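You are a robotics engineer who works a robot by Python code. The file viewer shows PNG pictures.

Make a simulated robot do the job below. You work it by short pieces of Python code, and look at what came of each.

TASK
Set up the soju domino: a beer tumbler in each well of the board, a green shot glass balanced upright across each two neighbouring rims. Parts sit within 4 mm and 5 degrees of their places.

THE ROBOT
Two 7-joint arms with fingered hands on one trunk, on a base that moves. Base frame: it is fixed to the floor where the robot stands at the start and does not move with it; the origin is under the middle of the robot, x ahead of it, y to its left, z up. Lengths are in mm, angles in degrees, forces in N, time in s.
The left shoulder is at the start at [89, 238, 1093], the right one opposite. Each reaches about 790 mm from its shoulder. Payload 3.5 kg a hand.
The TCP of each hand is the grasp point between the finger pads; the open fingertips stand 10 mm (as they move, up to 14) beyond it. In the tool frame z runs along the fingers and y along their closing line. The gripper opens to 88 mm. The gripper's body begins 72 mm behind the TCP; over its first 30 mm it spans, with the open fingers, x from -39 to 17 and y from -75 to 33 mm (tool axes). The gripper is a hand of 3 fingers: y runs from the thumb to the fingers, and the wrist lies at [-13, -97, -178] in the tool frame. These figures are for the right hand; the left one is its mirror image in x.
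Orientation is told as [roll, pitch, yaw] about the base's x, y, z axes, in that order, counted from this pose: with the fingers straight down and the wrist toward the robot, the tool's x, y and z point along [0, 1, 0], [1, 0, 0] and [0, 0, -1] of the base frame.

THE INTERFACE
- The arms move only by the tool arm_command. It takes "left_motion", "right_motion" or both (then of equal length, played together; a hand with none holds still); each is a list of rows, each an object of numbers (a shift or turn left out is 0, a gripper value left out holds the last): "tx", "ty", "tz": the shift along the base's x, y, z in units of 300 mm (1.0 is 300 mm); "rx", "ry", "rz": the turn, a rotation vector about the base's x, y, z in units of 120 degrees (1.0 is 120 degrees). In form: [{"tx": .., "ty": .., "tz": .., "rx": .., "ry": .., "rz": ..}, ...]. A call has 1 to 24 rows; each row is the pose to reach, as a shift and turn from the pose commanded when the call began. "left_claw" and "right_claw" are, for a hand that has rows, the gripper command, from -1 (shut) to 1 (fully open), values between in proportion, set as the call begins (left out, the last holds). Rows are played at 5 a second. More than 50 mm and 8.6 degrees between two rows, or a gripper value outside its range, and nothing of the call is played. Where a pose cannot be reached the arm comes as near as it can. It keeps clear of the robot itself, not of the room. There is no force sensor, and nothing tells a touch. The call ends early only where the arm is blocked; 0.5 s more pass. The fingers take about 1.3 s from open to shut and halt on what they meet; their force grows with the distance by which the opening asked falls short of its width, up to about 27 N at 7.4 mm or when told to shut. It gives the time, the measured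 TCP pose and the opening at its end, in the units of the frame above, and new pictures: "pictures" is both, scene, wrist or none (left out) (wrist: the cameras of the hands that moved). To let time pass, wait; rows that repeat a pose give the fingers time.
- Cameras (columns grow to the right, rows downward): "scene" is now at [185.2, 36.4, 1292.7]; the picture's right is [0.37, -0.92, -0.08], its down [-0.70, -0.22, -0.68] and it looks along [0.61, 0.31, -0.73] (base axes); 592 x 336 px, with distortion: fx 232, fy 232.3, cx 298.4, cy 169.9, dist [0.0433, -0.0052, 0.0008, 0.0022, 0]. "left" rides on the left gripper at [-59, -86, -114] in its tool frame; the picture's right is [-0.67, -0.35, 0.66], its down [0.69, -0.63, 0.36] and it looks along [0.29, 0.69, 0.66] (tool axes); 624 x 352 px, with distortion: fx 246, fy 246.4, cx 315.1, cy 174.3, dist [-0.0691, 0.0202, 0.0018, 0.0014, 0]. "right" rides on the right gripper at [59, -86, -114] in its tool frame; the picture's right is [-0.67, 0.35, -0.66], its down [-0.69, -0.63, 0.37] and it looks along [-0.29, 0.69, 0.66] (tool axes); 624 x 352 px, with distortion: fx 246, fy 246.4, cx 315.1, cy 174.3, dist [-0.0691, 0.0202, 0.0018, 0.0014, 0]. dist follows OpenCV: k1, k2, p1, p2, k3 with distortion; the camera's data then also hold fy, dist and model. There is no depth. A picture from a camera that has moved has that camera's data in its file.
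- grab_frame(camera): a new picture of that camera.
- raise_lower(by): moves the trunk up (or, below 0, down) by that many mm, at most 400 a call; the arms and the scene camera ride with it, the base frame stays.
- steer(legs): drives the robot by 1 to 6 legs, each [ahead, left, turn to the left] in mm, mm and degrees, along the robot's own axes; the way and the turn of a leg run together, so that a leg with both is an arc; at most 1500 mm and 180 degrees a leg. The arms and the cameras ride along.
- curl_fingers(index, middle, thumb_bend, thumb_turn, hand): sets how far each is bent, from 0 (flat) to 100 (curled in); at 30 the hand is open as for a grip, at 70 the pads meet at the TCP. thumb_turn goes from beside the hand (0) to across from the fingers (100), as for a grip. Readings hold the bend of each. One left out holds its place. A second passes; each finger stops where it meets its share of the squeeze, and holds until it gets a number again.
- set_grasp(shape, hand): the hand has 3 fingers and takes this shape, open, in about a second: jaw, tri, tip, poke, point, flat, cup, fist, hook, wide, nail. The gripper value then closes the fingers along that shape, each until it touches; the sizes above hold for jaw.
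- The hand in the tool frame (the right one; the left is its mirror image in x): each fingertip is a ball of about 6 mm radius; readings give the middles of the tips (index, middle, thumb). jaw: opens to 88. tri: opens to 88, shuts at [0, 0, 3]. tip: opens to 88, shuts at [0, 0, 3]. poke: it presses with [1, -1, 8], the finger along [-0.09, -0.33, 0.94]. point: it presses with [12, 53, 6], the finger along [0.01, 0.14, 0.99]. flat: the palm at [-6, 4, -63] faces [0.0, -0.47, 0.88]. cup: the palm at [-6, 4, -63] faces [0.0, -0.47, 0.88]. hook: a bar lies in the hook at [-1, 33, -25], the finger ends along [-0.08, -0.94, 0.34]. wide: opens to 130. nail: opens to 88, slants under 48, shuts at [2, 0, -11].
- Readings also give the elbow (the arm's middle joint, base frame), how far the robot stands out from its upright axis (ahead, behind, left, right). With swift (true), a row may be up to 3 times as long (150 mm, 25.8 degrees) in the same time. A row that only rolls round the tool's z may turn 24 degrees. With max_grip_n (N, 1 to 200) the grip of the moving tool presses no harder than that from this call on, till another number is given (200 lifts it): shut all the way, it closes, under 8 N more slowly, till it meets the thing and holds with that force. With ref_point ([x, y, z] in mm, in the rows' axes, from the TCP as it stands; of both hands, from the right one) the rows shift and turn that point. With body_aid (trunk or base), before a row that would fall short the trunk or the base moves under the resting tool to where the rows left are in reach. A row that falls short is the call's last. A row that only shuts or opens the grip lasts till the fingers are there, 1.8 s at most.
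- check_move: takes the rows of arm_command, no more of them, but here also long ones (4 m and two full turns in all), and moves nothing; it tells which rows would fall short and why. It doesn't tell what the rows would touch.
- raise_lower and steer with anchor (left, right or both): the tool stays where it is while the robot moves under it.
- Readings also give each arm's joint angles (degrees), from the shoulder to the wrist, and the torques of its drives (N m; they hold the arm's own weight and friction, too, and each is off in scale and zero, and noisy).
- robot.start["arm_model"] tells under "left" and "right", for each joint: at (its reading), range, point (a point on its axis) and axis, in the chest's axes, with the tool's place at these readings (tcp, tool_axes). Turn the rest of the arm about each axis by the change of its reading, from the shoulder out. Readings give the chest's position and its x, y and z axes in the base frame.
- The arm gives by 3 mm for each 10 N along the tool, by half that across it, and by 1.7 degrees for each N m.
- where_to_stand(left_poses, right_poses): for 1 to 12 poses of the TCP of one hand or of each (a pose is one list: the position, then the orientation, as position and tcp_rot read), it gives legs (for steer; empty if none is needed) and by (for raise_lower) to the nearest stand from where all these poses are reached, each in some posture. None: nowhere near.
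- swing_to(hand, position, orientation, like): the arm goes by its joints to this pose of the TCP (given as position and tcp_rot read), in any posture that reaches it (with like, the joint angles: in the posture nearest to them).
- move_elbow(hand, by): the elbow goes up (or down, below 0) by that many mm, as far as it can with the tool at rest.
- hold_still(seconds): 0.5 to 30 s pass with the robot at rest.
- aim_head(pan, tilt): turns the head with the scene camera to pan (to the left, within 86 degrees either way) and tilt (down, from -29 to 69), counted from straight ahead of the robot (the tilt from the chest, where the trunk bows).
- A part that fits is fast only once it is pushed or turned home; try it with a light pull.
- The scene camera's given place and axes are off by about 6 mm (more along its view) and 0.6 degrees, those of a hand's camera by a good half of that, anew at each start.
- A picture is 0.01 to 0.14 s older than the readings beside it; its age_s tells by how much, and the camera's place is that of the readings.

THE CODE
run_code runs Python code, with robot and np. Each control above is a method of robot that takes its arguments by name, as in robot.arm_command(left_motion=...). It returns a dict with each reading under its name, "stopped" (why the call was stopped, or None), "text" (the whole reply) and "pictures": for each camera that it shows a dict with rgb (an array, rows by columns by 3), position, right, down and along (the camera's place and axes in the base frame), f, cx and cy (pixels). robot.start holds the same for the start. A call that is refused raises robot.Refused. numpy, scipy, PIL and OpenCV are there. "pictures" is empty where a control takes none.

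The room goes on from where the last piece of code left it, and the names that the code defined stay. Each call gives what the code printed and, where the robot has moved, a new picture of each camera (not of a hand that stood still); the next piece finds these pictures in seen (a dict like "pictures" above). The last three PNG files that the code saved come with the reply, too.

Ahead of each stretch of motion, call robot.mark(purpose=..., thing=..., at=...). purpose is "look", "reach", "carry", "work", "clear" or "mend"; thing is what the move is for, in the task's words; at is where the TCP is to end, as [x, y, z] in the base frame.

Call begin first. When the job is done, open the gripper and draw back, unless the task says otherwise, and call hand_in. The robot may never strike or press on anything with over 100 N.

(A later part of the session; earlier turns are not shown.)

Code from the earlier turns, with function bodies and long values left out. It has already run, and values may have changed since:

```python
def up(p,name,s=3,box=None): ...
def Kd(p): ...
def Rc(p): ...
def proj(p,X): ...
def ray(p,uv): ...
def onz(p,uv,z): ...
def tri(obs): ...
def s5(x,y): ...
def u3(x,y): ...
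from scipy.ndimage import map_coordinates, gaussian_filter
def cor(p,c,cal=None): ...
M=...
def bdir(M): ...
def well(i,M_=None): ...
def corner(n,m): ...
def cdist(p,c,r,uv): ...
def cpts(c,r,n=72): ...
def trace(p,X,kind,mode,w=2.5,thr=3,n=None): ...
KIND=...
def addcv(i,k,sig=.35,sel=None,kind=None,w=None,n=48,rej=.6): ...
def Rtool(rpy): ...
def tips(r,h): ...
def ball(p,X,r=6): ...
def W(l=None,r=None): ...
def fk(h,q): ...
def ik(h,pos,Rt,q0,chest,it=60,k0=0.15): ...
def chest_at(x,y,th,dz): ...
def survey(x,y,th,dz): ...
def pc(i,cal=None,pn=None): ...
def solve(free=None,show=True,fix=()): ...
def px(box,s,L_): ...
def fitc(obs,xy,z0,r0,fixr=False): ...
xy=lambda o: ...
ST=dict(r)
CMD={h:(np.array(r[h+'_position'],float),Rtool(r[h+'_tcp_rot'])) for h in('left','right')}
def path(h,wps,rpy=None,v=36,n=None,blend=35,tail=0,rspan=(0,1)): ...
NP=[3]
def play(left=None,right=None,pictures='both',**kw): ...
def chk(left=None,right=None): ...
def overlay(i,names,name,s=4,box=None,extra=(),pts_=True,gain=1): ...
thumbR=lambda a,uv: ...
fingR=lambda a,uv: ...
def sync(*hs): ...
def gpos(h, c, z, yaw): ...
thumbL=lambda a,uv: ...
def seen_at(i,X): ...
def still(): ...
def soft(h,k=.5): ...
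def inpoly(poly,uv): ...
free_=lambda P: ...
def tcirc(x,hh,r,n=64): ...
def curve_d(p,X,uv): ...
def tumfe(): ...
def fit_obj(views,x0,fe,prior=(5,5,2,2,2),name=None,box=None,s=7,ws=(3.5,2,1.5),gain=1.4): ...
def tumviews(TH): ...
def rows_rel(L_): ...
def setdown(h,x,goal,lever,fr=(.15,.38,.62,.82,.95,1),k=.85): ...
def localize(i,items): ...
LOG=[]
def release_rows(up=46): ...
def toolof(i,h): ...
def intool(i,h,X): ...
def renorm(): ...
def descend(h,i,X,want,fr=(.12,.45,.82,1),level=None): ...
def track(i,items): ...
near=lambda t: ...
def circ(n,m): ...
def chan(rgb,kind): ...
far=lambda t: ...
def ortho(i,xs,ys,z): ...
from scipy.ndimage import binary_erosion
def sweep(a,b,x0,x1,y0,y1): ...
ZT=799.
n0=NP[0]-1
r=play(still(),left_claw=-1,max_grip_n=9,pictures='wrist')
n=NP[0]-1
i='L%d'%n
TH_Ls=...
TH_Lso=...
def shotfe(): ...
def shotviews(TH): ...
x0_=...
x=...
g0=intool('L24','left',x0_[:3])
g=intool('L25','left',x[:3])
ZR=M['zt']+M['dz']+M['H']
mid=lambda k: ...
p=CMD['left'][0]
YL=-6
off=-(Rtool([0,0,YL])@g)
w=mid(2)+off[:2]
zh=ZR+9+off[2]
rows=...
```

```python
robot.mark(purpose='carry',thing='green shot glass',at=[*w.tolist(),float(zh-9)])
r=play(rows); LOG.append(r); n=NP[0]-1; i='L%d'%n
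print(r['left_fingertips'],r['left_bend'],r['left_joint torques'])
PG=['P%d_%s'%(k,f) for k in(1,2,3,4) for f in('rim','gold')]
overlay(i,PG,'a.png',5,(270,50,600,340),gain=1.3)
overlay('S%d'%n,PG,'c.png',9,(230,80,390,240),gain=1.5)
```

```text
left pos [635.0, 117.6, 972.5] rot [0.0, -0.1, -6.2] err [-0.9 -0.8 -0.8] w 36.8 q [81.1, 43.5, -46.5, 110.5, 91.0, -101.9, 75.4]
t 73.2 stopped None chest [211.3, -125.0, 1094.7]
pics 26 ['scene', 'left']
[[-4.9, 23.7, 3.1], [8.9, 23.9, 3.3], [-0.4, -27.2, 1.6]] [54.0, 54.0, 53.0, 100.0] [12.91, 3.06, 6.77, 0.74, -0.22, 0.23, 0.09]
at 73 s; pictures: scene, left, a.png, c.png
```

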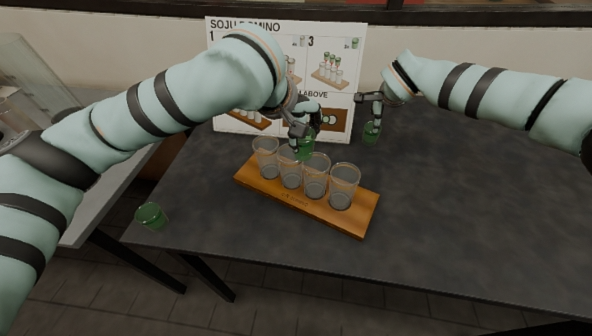

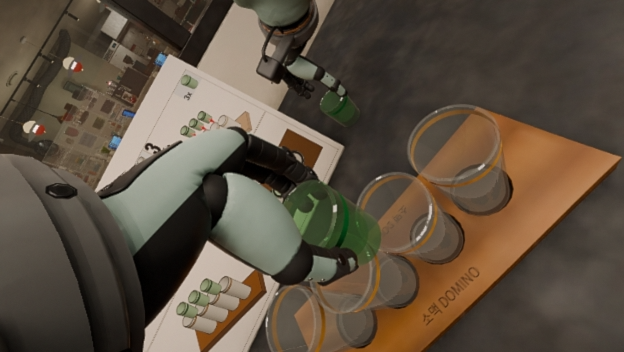

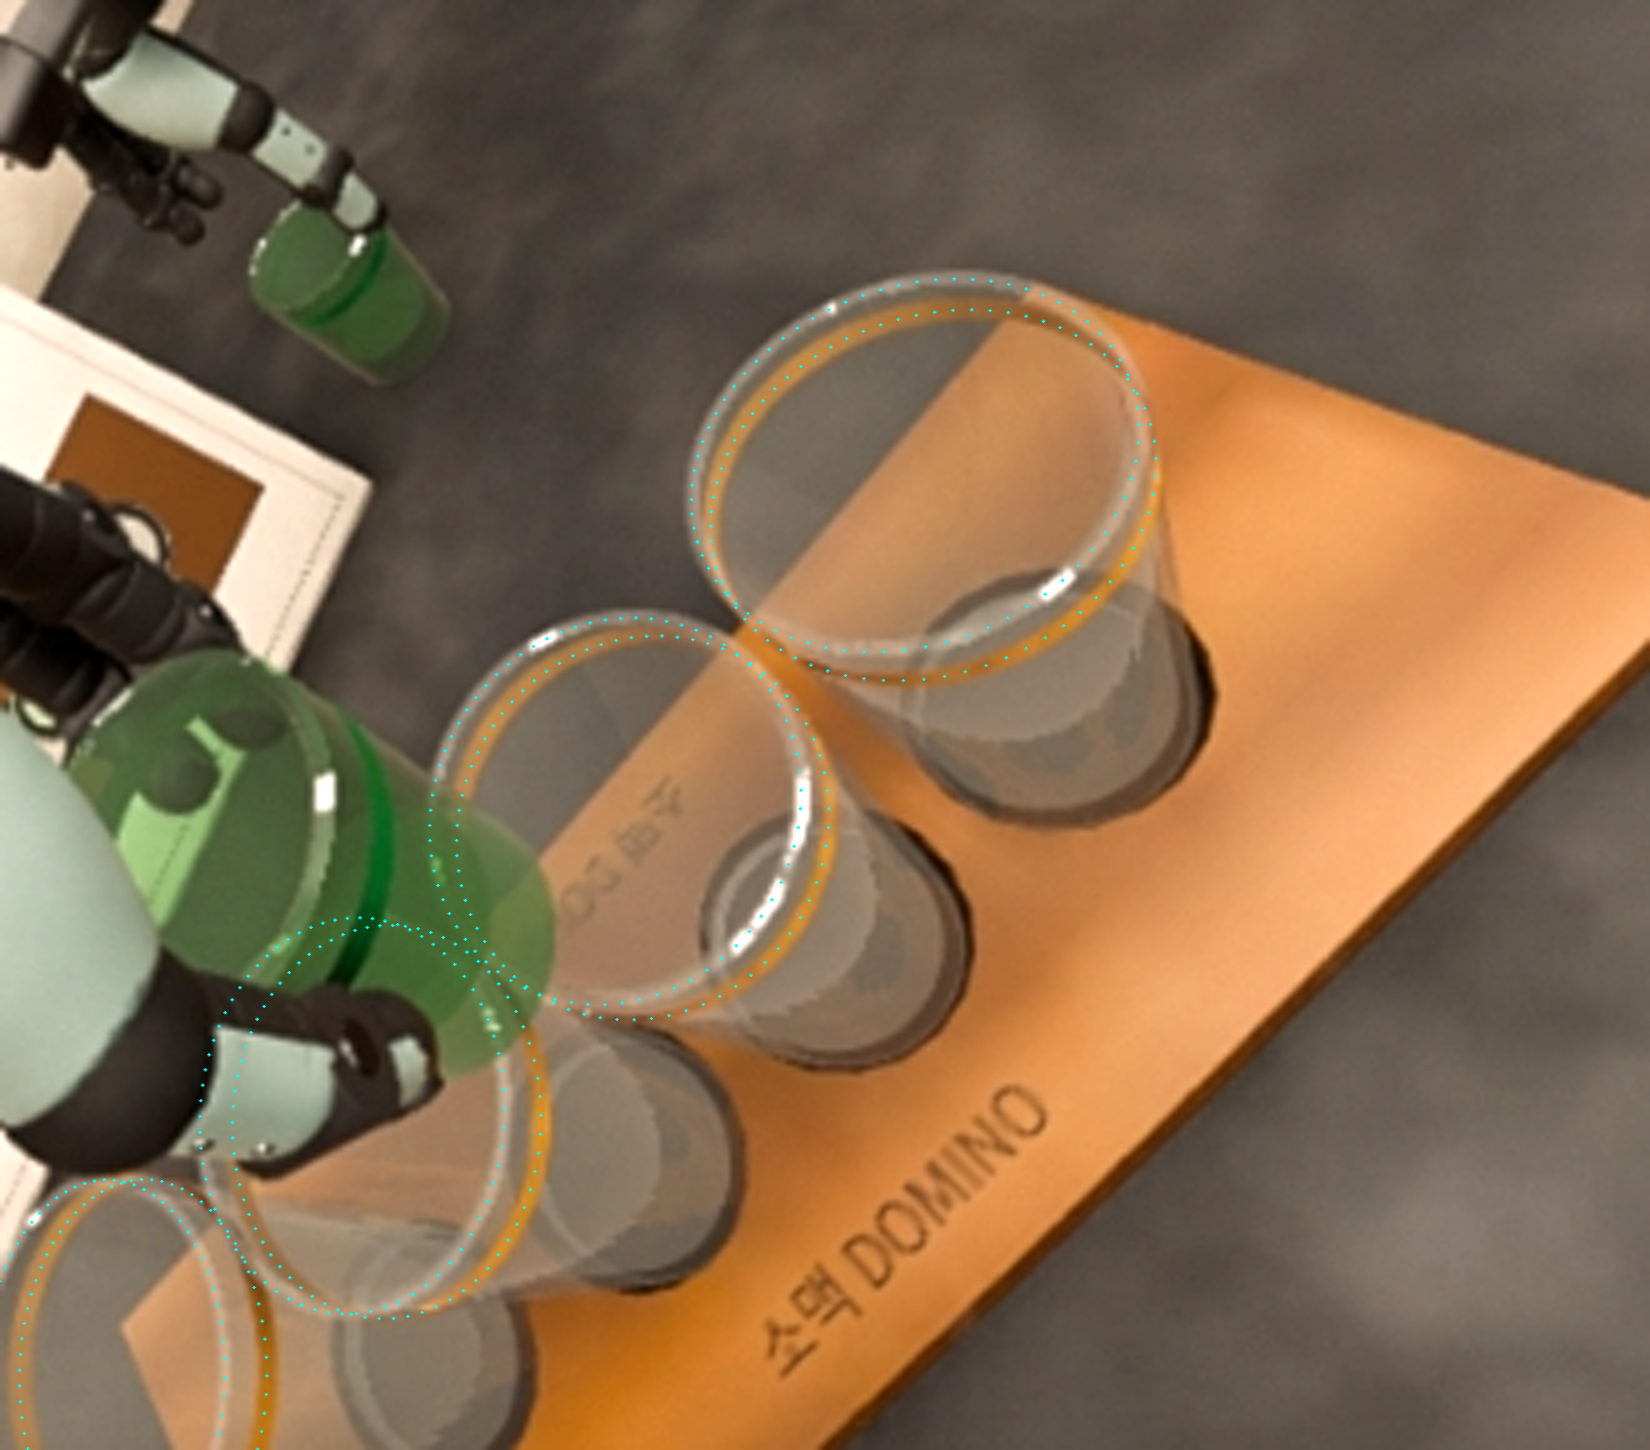

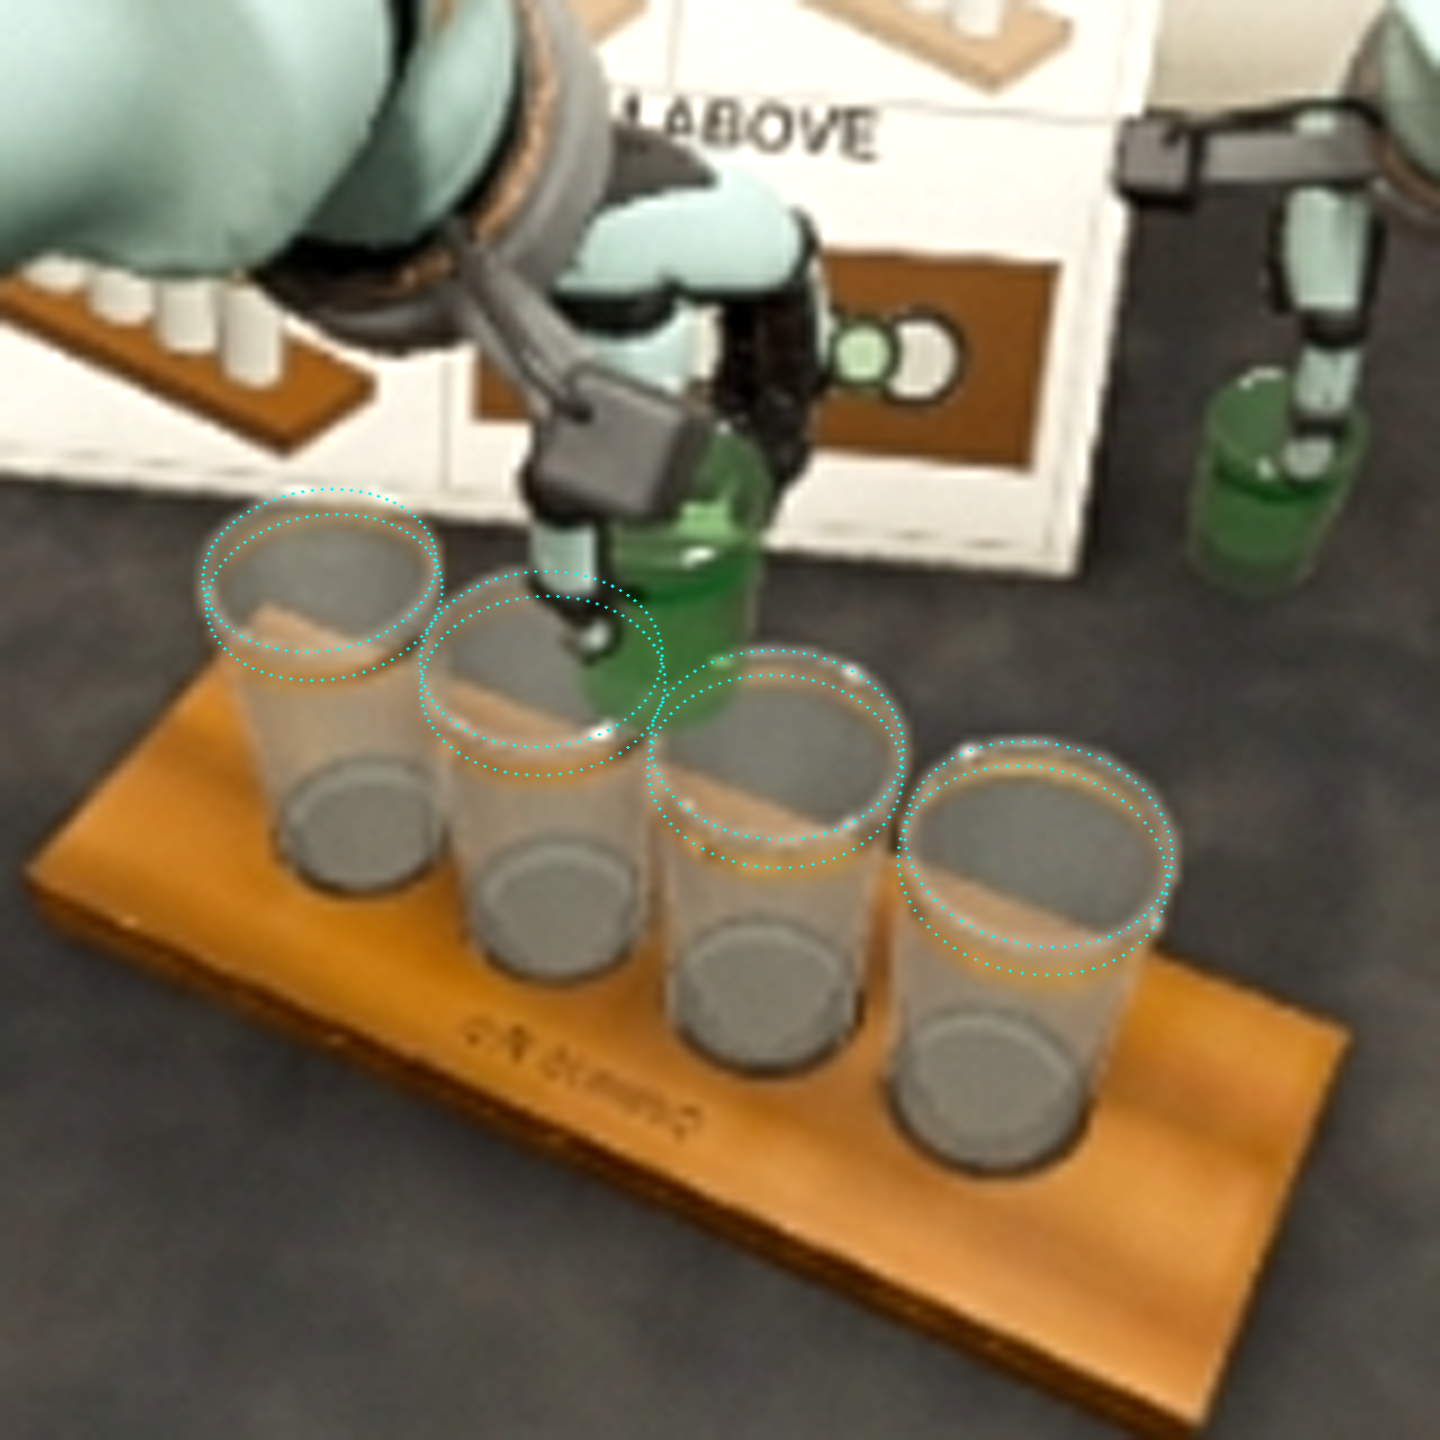

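```python
HELD_L=px((265,140),8,[(-900,-900),(420,250),(600,370),(900,600),(970,760),(930,930),(790,1050),(500,1260),(-900,1500)])
fh=free_(HELD_L)
track('L26',[('P%d_%s'%(k,f),.4,fh) for k in(1,2,3,4) for f in('rim','gold')]+[('w4',.3,near(115)),('w3',.3,near(115))])
for k in(1,4): addcv('S26','P%d_gold'%k,sig=.3,w=2)
for k in(2,3): addcv('S26','P%d_gold'%k,sig=.3,w=2,sel=near(90))
localize('S26',None)
t,Rt=toolof('L26','left'); pred=t+Rt@g; pred=pred-(seen_at('L26',pred)-pred); print('pred',pred)
x=fit_obj({'L26':shotviews(TH_Ls)},[*pred,-.5,-.8],shotfe(),prior=(2,2,.8,1.5,1.5),name='a.png',box=(265,140,425,300),s=8,ws=(3,2,2))
x2=fit_obj({'L26':shotviews(TH_Ls),'S26':{'base':near(115)}},x,shotfe(),prior=(2,2,.8,1.5,1.5),ws=(2,2))
print('offset',x2[:2]-mid(2),'above rims',x2[2]-ZR,intool('L26','left',x2[:3]))
```

```text
L26 pose [-0.1, 0.26, 0.03, -0.02, -0.04, -0.05] cost 9.8
L26 pose [-0.1, 0.23, 0.03, -0.03, -0.04, -0.05] cost 10.2
[('P1_rim', (18, array([ 0.1, -0. , -0.1]))), ('P1_gold', (17, array([ 0. , -0. ,  0.1]))), ('P2_rim', (14, array([-1.1,  0. , -1.1]))), ('P2_gold', (20, array([ 0.1, -0.1,  0. ]))), ('P3_rim', (33, array([-0.1, -0. ,  0.1]))), ('P3_gold', (31, array([0.1, 0.1, 0.1]))), ('P4_rim', (39, array([-0.1,  0. ,  0. ]))), ('P4_gold', (36, array([0.1, 0.1, 0.1]))), ('w4', (17, array([-0.2,  0.1, -0.4]))), ('w3', (17, array([-0.2,  0.1, -0.2])))]
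S26 pose [-0.01, -0.14, -0.01, 0.01, -0.01, -0.02] cost 6.0
pred [634.6 120.  934.1]
fit [634.32, 119.85, 934.39, -0.77, -0.91] sd [0.25, 0.19, 0.39, 0.23, 0.26] [('L26', 'rim', 12, -0.06, 0.21), ('L26', 'band', 13, 0.01, 0.11), ('L26', 'sfl', 17, 0.11, 0.31), ('L26', 'base', 21, -0.09, 0.11)]
fit [634.3, 119.81, 934.51, -0.8, -0.99] sd [0.24, 0.19, 0.35, 0.22, 0.23] [('L26', 'rim', 12, -0.01, 0.16), ('L26', 'band', 14, -0.0, 0.1), ('L26', 'sfl', 17, 0.11, 0.31), ('L26', 'base', 21, -0.1, 0.11), ('S26', 'base', 23, 0.1, 0.2)]
offset [ 0.  -0.6] above rims 11.239301379666358 [ 1.5 -2.2 40.6]
at 73 s; pictures: a.png
```

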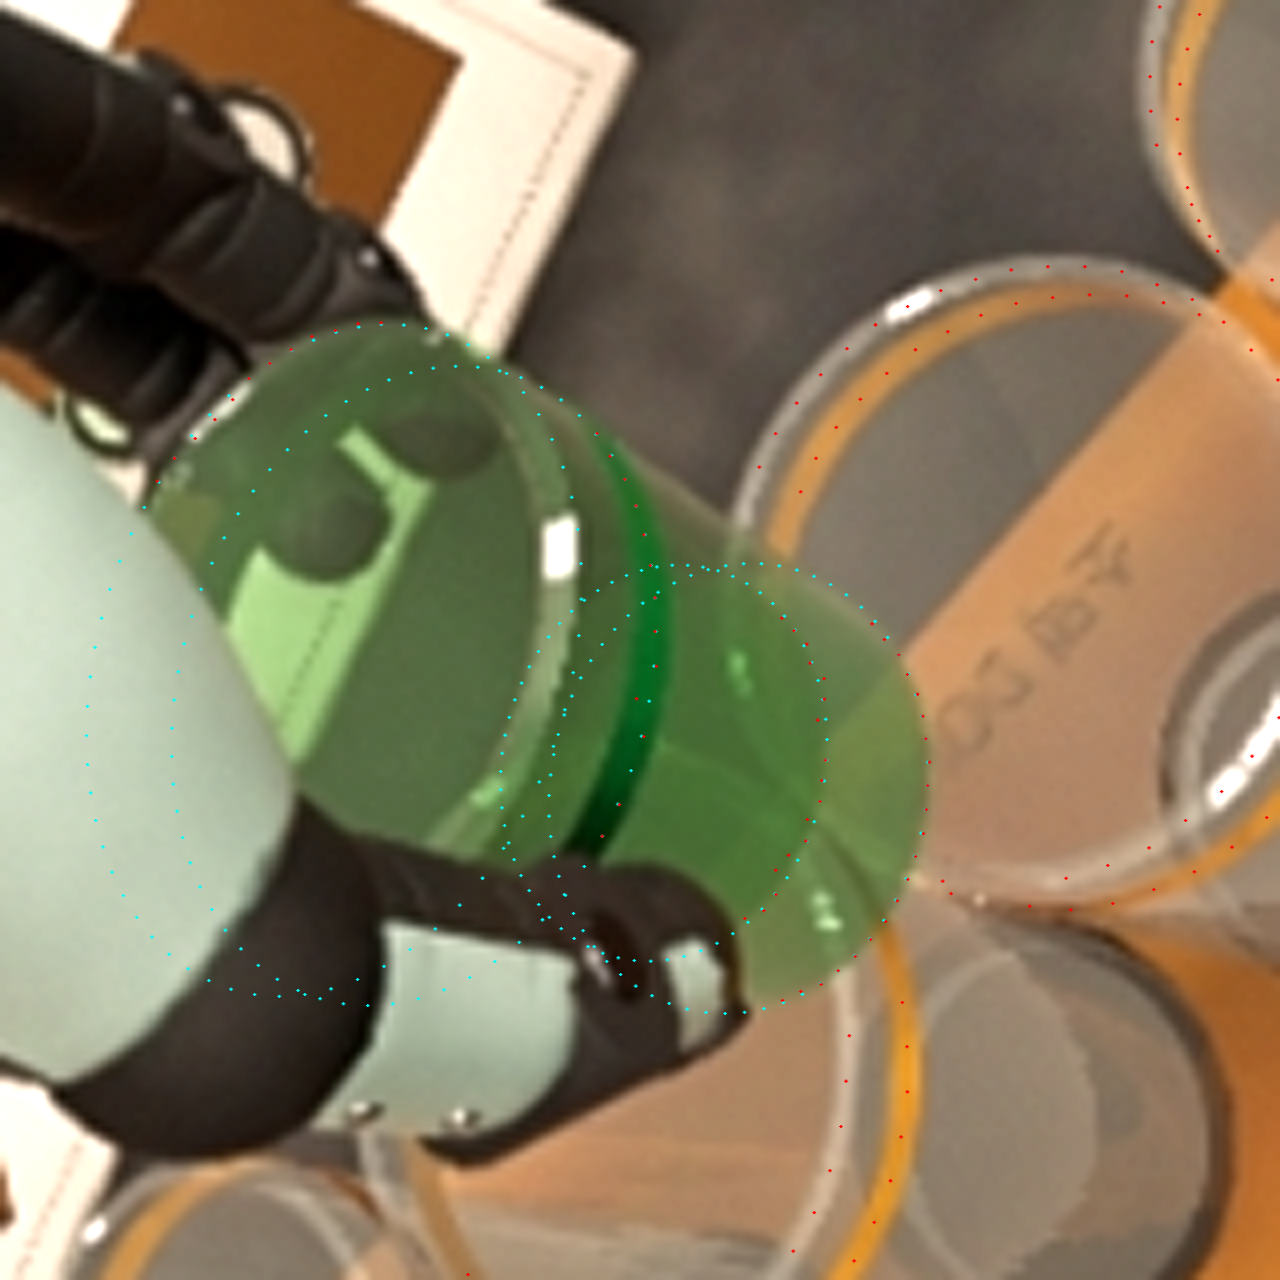

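```python
def measure_shot(i,h,x_init,TH,HELD,ks=(1,2,3,4),name='a.png',box=(265,140,425,300),extra_sel=None,S=None):
    f0=free_(HELD); f=f0 if extra_sel is None else (lambda a,uv:f0(a,uv)&extra_sel(a,uv))
    track(i,[('P%d_%s'%(k,ff),.4,f) for k in ks for ff in('rim','gold')])
    return fit_obj({i:shotviews(TH)},x_init,shotfe(),prior=(2,2,1.2,1.5,1.5),name=name,box=box,s=8,ws=(3,2,2))
r=play(setdown('left',x2,[*mid(2),ZR+.2],41,fr=(.2,.48,.74,.92,1),k=.8)); LOG.append(r); n=NP[0]-1; i='L%d'%n
x=measure_shot(i,'left',[*mid(2),ZR+.5,0,0],TH_Ls,HELD_L)
print('offset',x[:2]-mid(2),'above rims',x[2]-ZR,intool(i,'left',x[:3]),r['left_joint torques'],r['left_fingertips'])
overlay('S%d'%n,[],'c.png',10,(245,100,375,220),gain=1.5)
```

```text
left pos [636.3, 118.2, 962.3] rot [0.4, 0.9, -6.2] err [-0.1 -0.3  0. ] w 36.8 q [80.6, 43.0, -47.4, 109.8, 90.4, -101.9, 75.0]
t 74.7 stopped None chest [211.2, -125.2, 1094.8]
pics 27 ['scene', 'left']
L27 pose [-0.42, 0.3, -0.65, -0.11, -0.04, -0.07] cost 11.0
L27 pose [-0.35, 0.28, -0.66, -0.11, -0.06, -0.07] cost 9.6
[('P1_rim', (16, array([ 0.2,  0. , -0.1]))), ('P1_gold', (17, array([-0.1, -0.1, -0.1]))), ('P2_rim', (14, array([-1.4,  0.2, -1.2]))), ('P2_gold', (18, array([ 0.1, -0.1,  0.1]))), ('P3_rim', (32, array([-0., -0.,  0.]))), ('P3_gold', (29, array([0.1, 0.1, 0.1]))), ('P4_rim', (38, array([-0.1, -0. , -0. ]))), ('P4_gold', (37, array([0. , 0.1, 0.1])))]
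fit [634.34, 120.88, 924.44, 0.19, -0.2] sd [0.29, 0.19, 0.46, 0.25, 0.25] [('L27', 'rim', 12, -0.14, 0.4), ('L27', 'band', 14, -0.01, 0.16), ('L27', 'sfl', 18, 0.15, 0.25), ('L27', 'base', 22, -0.09, 0.2)]
offset [0.1 0.5] above rims 1.1692849657440547 [ 1.9 -1.8 40.6] [12.36, 2.82, 5.9, 0.75, -0.04, 0.17, 0.1] [[-4.9, 23.7, 3.1], [8.9, 23.9, 3.3], [-0.4, -27.2, 1.6]]
at 75 s; pictures: scene, left, a.png, c.png
```

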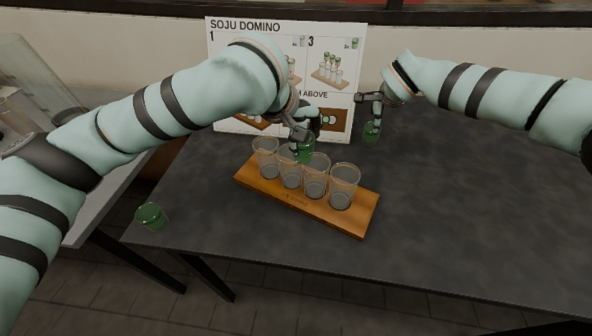

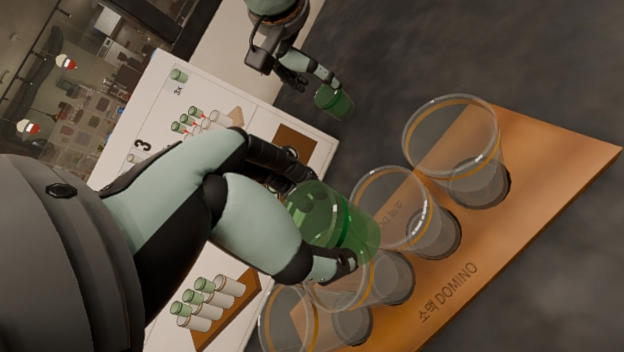

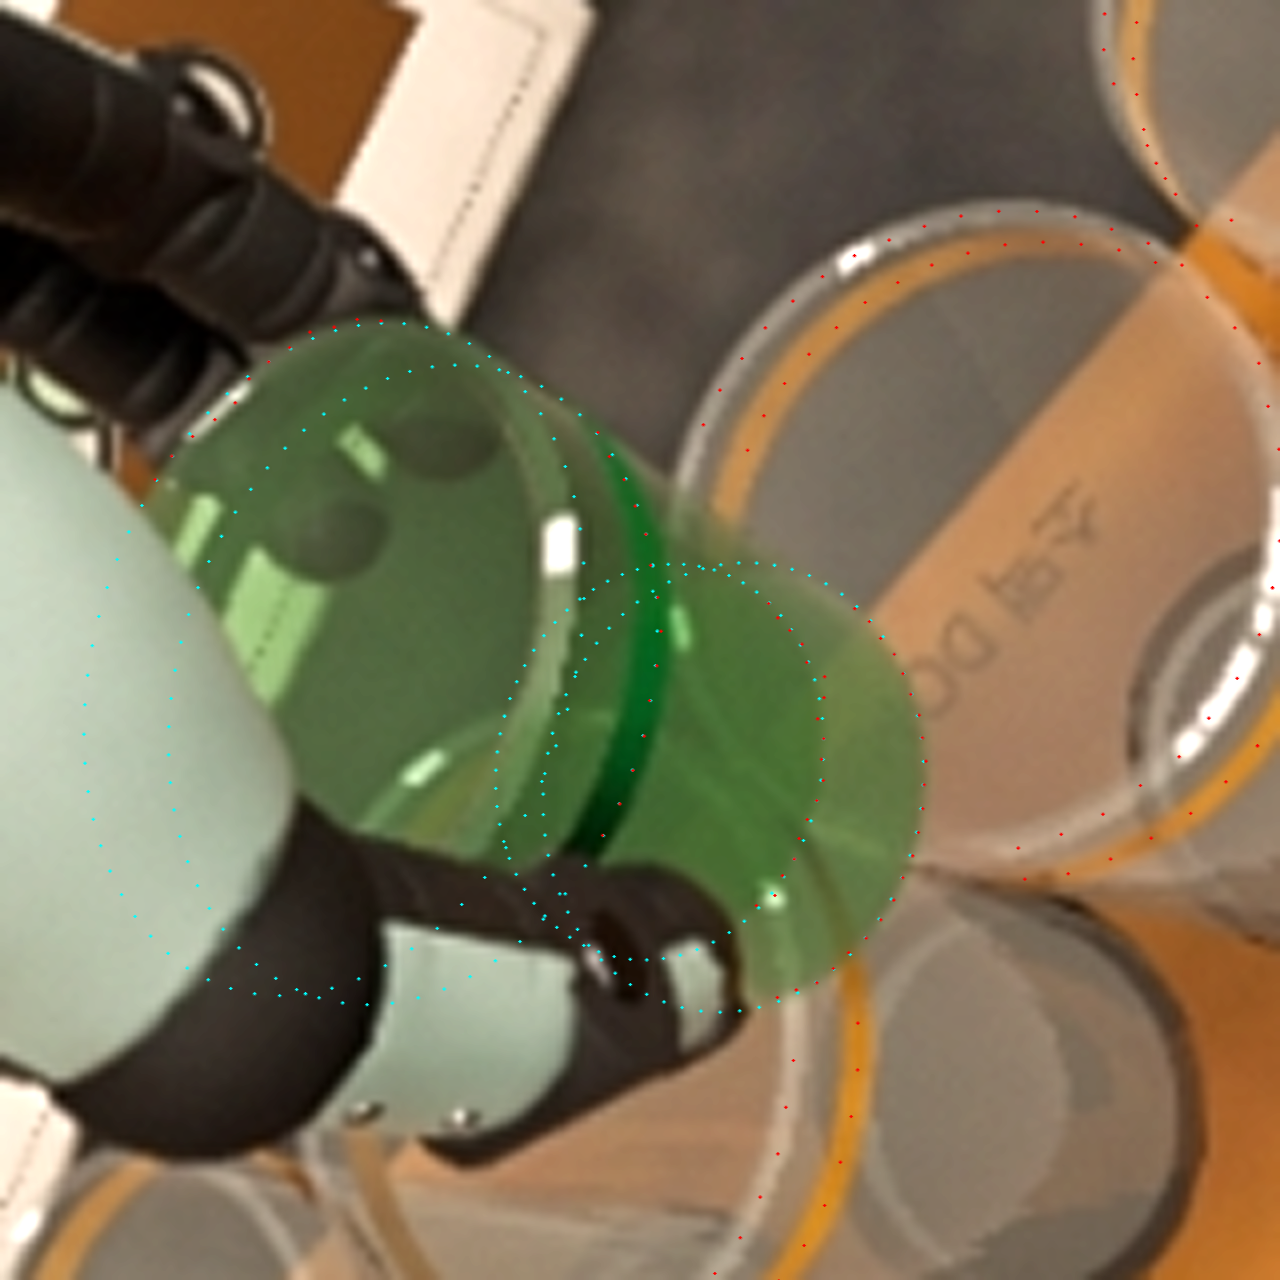

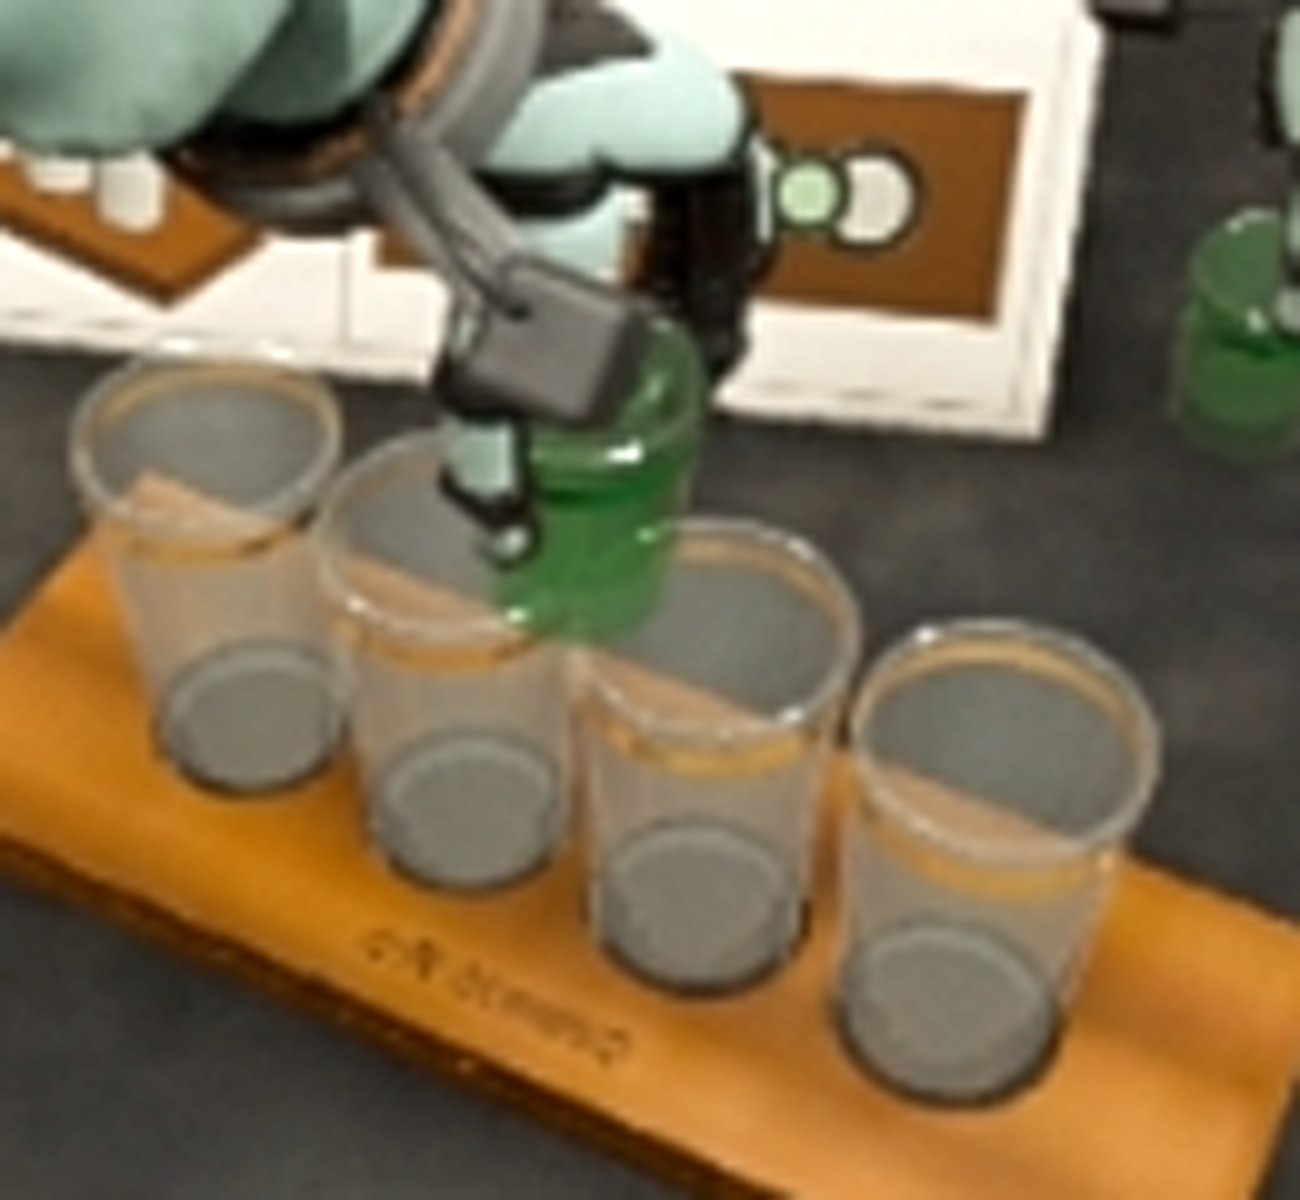

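```python
r=play(rows_rel([(np.array([0,0,-.7]),np.zeros(3))]),pictures='none'); print(r['left_joint torques'])
soft('left',.3); p=CMD['left'][0]
robot.mark(purpose='clear',thing='green shot glass',at=[float(p[0]),float(p[1]),1008.])
r=play(rows_rel([(np.array([0,0,z]),np.zeros(3)) for z in(0,0,5,22,42)]),left_claw=.5,pictures='wrist'); n0=NP[0]-1; print(r['left_joint torques'])
p=CMD['left'][0]; tg=gpos('left',xy('g1'),878,-12)
rows=path('left',[[*(p[:2]+[-45,20]),1014],[*(tg[:2]+[15,-15]),975],tg],[0,0,-12],v=38,blend=50)
if chk(rows).startswith('every'):
    robot.mark(purpose='reach',thing='green shot glass',at=gpos('left',xy('g1'),840,-12).tolist())
    r=play(rows); LOG.append(r); n=NP[0]-1; i='L%d'%n
    overlay(i,['g1_rim','g1_band','g1_sfl'],'a.png',8,(285,160,445,310),gain=1.5)
    overlay('S%d'%n,[],'c.png',10,(245,100,375,220),gain=1.5)
overlay('L%d'%n0,PG,'b.png',6,(290,110,530,352),gain=1.3)
```

```text
left pos [636.2, 118.2, 962.3] rot [0.4, 0.9, -6.2] err [-0.2 -0.3  0.7] w 36.8 q [80.6, 43.0, -47.4, 109.8, 90.4, -101.9, 75.0]
t 74.9 stopped None chest [211.1, -125.2, 1094.8]
[12.51, 3.03, 5.87, 0.85, -0.04, 0.13, 0.1]
left pos [636.9, 117.8, 1001.6] rot [0.4, 1.0, -6.2] err [ 0.5 -0.6 -2.2] w 65.9 q [86.0, 44.1, -46.6, 108.2, 96.8, -104.3, 76.1]
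t 77.4 stopped None chest [211.2, -125.2, 1094.7]
pics 28 ['left']
[13.41, 3.14, 6.09, 0.32, -0.15, 0.07, 0.16]
every row is in reach
left fingertips at the last pose, as now bent (base frame): [[429.0, 343.0, 874.0], [432.0, 356.0, 874.0], [353.0, 364.0, 875.0]]
left pos [392.6, 359.4, 876.8] rot [-0.2, 0.1, -11.9] err [ 0.4  3.7 -1.2] w 66.0 q [1.3, 69.2, 17.4, 124.3, 106.3, -82.7, 13.0]
t 81.0 stopped None chest [210.7, -123.8, 1093.6]
pics 29 ['scene', 'left']
at 81 s; pictures: scene, left, a.png, c.png, b.png
```

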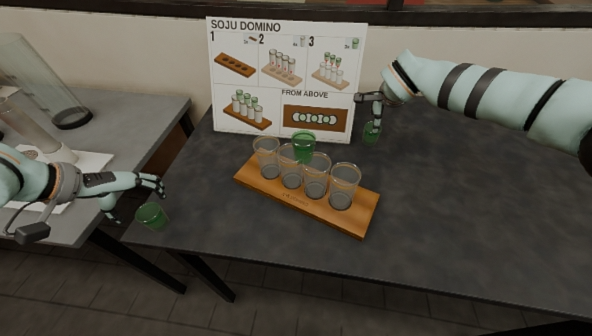

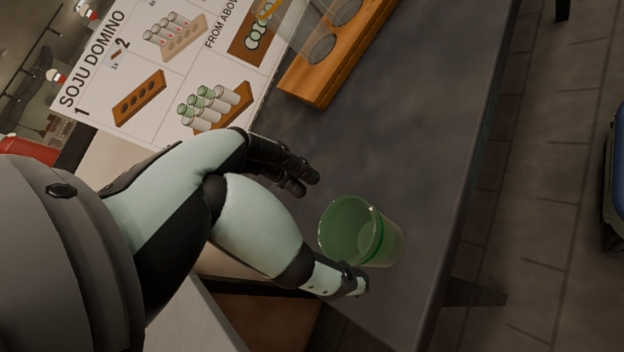

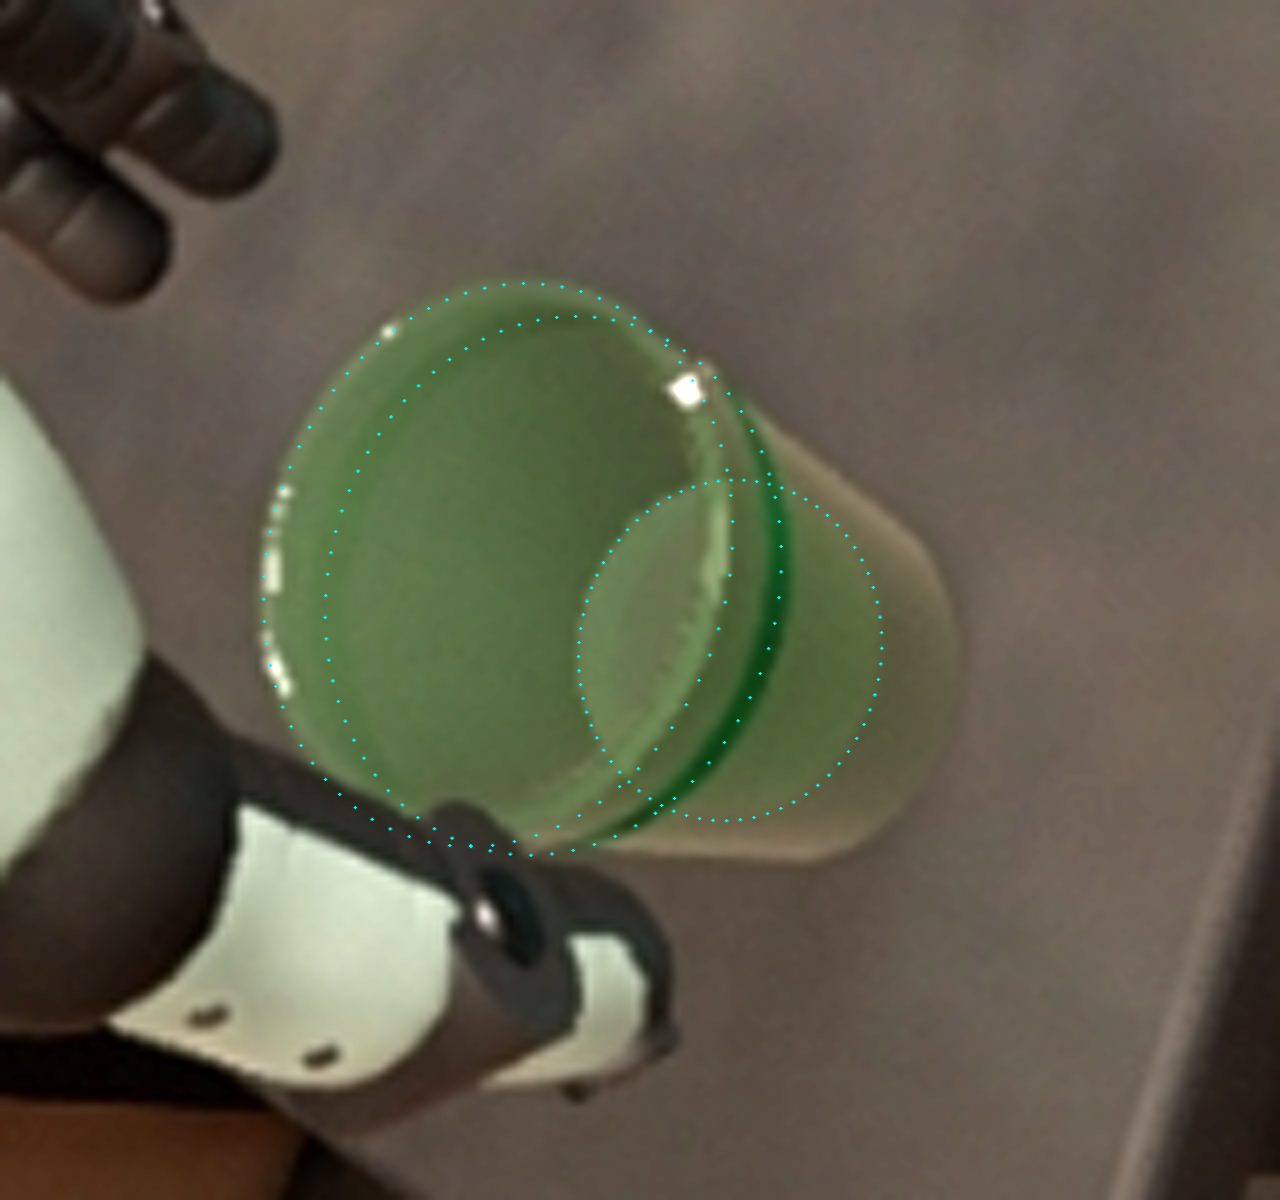

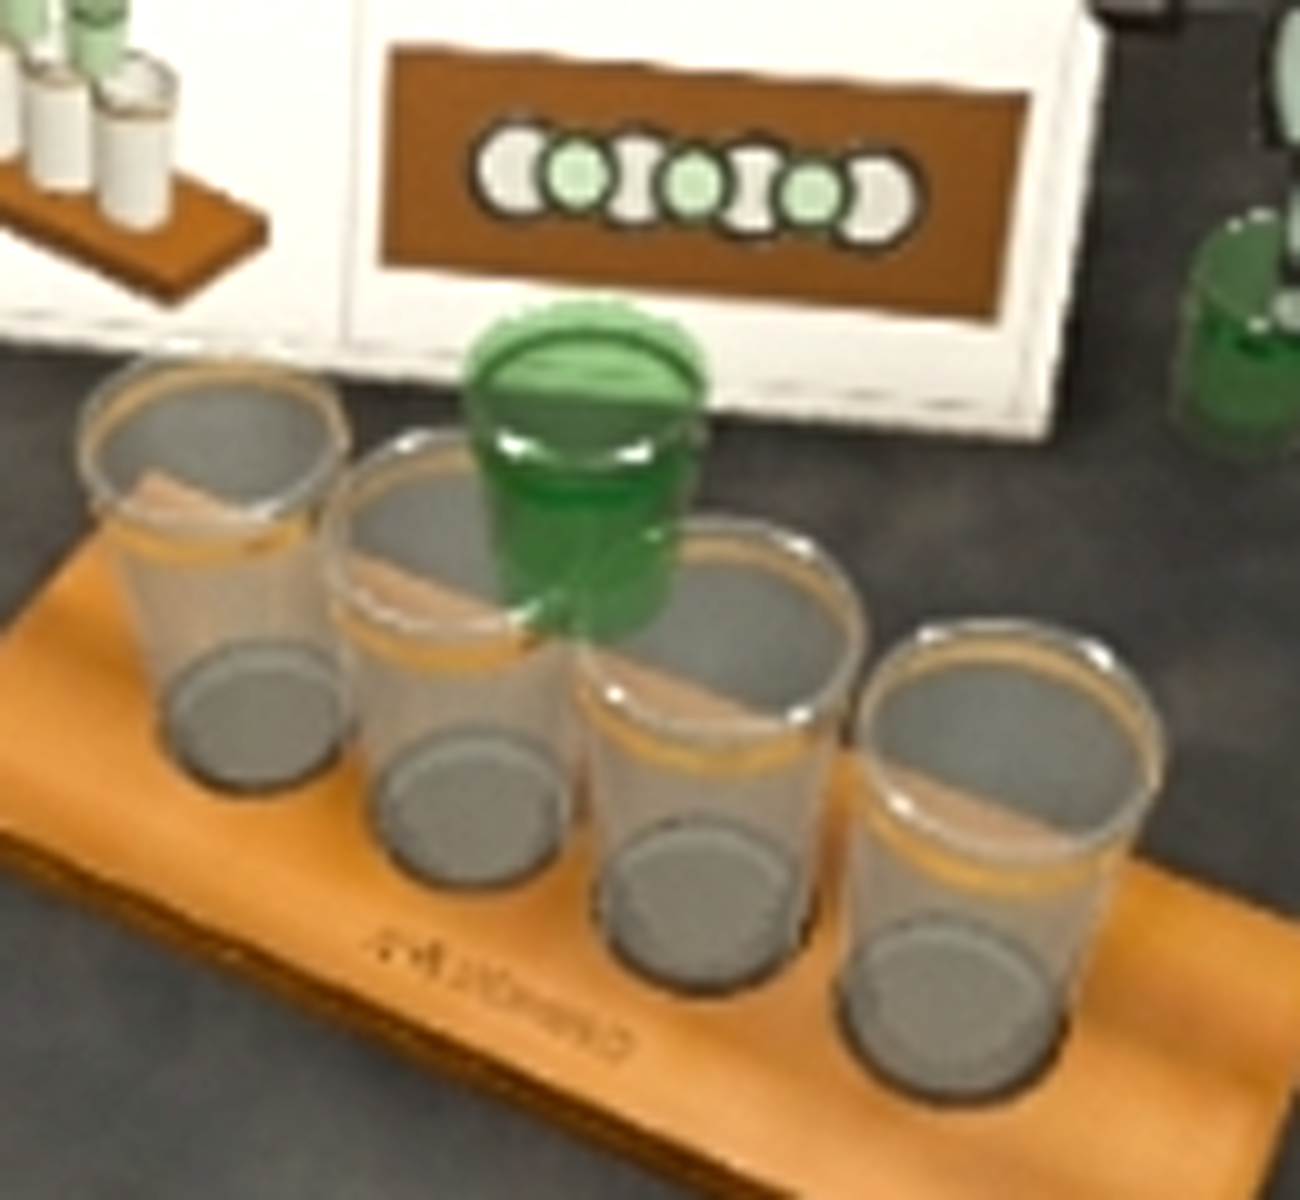

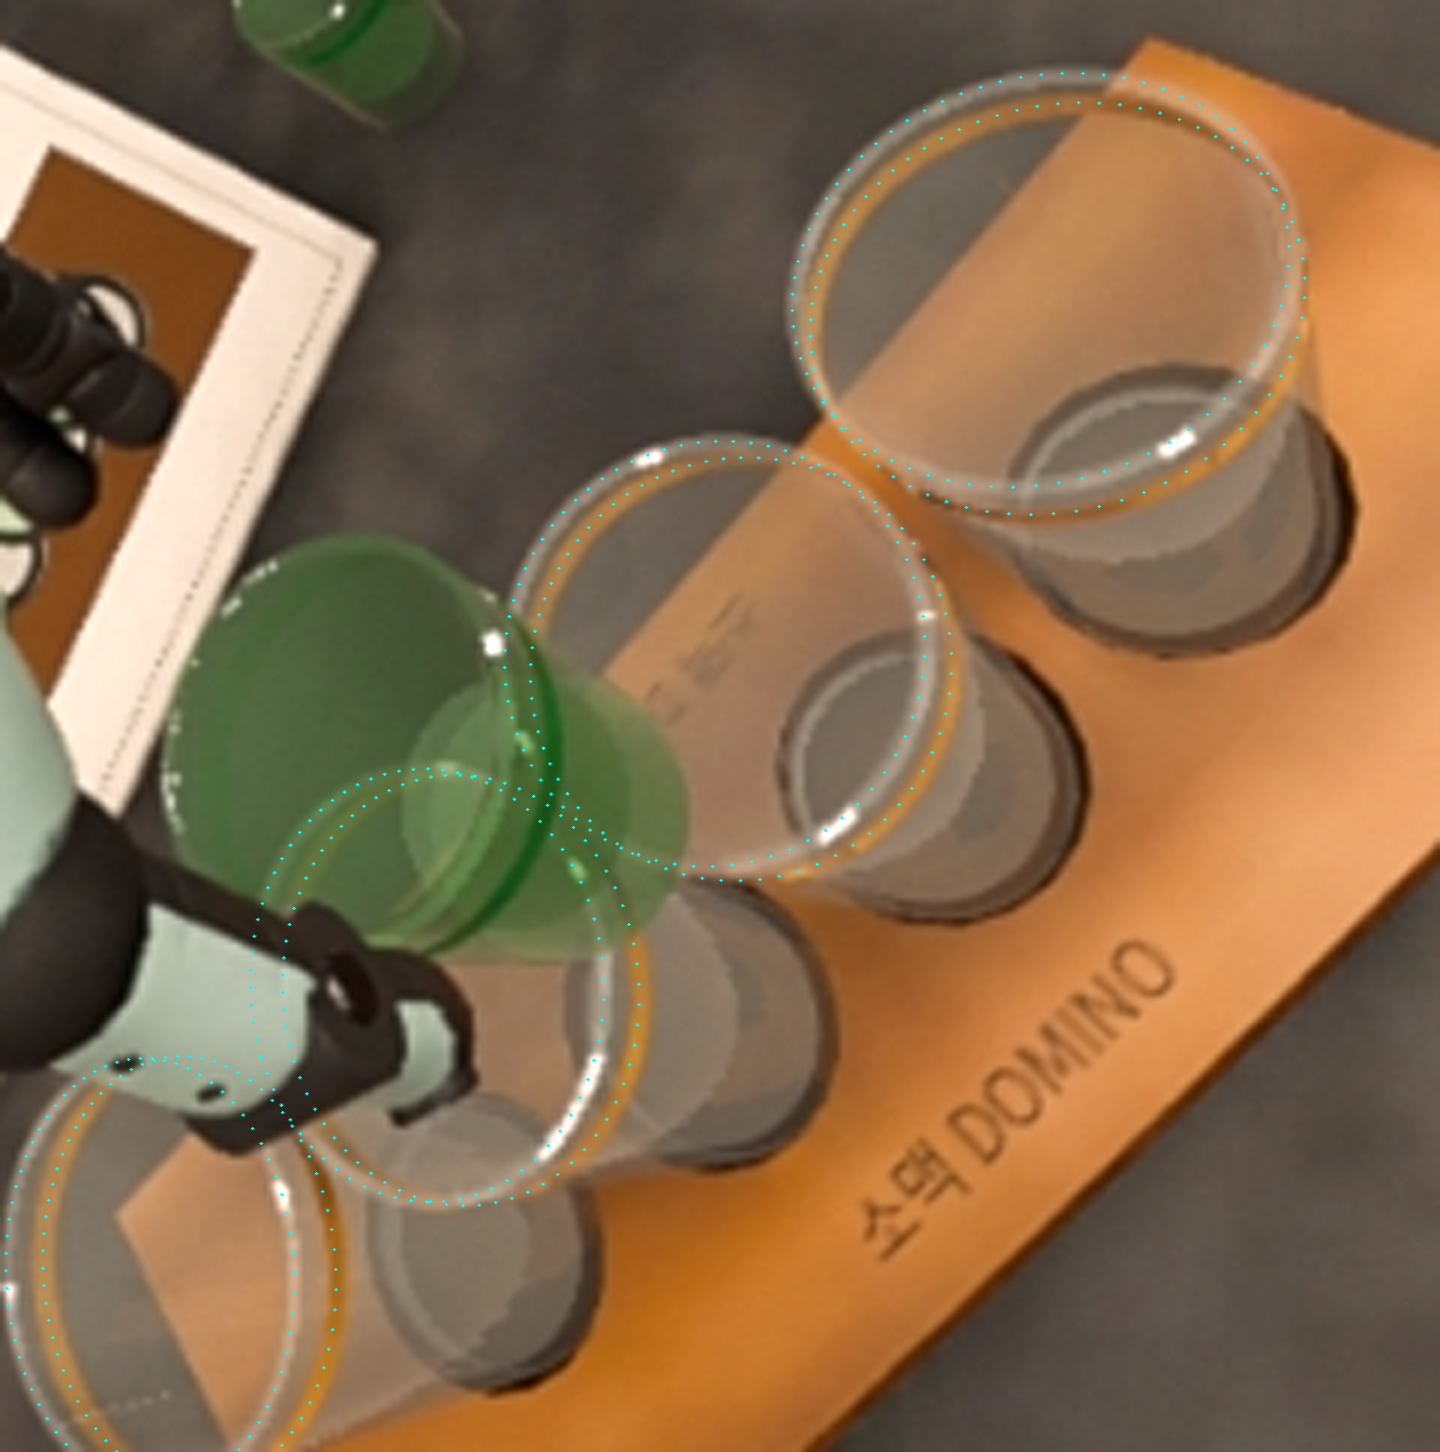

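```python
xm=measure_shot('L28','left',[*mid(2),ZR+1,0,0],TH_Lso,px((290,110),6,[(-900,-900),(380,510),(700,740),(700,900),(600,980),(480,1120),(200,1170),(-900,900)]),name=None)
print('middle shot: offset',xm[:2]-mid(2),xm[2]-ZR)
x0_=fit_obj({'L29':shotviews(TH_Lso)},[*xy('g1'),ZT,0,0],shotfe(),prior=(3,3,1,.2,.2),ws=(3,2))
X=x0_[:3]+[0,0,54.1]; print(intool('L29','left',X))
soft('left')
r=play(descend('left','L29',X,[1.6,-1,-13]),pictures='none')
r=play(still(),left_claw=-1,max_grip_n=9,pictures='wrist'); LOG.append(r); n=NP[0]-1; i='L%d'%n
print(r['left_fingertips'],r['left_bend'])
t,Rt=toolof(i,'left'); pred=t+Rt@np.array([1.7,-1.4,41.1])
x=fit_obj({i:shotviews(TH_Ls)},[*pred,0,0],shotfe(),prior=(3,3,.8,2,2),name='b.png',box=(265,140,425,300),s=8,ws=(4,2.5,2))
g=intool(i,'left',x[:3]); print(g)
```

```text
L28 pose [-0.33, -0.24, 0.01, -0.06, -0.03, -0.11] cost 6.8
L28 pose [-0.32, -0.24, 0.03, -0.06, -0.03, -0.11] cost 6.3
[('P1_rim', (22, array([ 0. ,  0. , -0.1]))), ('P1_gold', (22, array([ 0.1, -0. ,  0.1]))), ('P2_rim', (16, array([-1.1,  0.2, -0.9]))), ('P2_gold', (17, array([ 0.2, -0.1,  0.1]))), ('P3_rim', (33, array([-0.1,  0. ,  0. ]))), ('P3_gold', (27, array([0.1, 0. , 0.1]))), ('P4_rim', (41, array([-0.1, -0. , -0.1]))), ('P4_gold', (32, array([-0. ,  0. ,  0.1])))]
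fit [635.32, 120.82, 923.04, -0.04, -0.24] sd [0.23, 0.22, 0.45, 0.25, 0.19] [('L28', 'rim', 23, -0.01, 0.22), ('L28', 'band', 18, -0.01, 0.1), ('L28', 'sfl', 22, 0.0, 0.3), ('L28', 'base', 24, 0.0, 0.2)]
middle shot: offset [1.1 0.4] -0.2287580659832429
fit [392.7, 356.68, 799.35, 0.05, -0.07] sd [0.24, 0.17, 0.39, 0.17, 0.15] [('L29', 'rim', 26, -0.1, 0.1), ('L29', 'band', 20, -0.0, 0.1), ('L29', 'sfl', 25, -0.1, 0.2), ('L29', 'base', 19, 0.1, 0.39)]
[-0.5  0.4 26.1]
shift [  0.9  -2.4 -39.1] turn [0. 0. 0.]
left pos [393.1, 353.7, 839.2] rot [-0.2, 0.1, -11.9] err [-0.2 -1.4  0.9] w 66.0 q [0.7, 64.6, 13.1, 123.3, 100.0, -80.1, 9.7]
t 82.0 stopped None chest [210.6, -123.7, 1093.6]
left pos [393.0, 353.9, 838.4] rot [-0.1, 0.1, -11.9] err [-0.3 -1.2  0.1] w 37.7 q [0.5, 64.5, 13.1, 123.5, 99.7, -80.1, 9.7]
t 83.8 stopped None chest [210.6, -123.7, 1093.6]
pics 30 ['left']
[[-4.7, 25.0, 2.7], [10.5, 24.6, 3.0], [0.3, -26.7, 2.1]] [54.0, 53.0, 52.0, 100.0]
fit [392.28, 356.84, 798.37, 0.46, 1.28] sd [0.27, 0.18, 0.41, 0.27, 0.29] [('L30', 'rim', 12, 0.09, 0.25), ('L30', 'band', 12, 0.03, 0.2), ('L30', 'sfl', 18, 0.04, 0.21), ('L30', 'base', 20, -0.0, 0.1)]
[ 3.4 -1.1 41.2]
at 84 s; pictures: scene, left, b.png
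```

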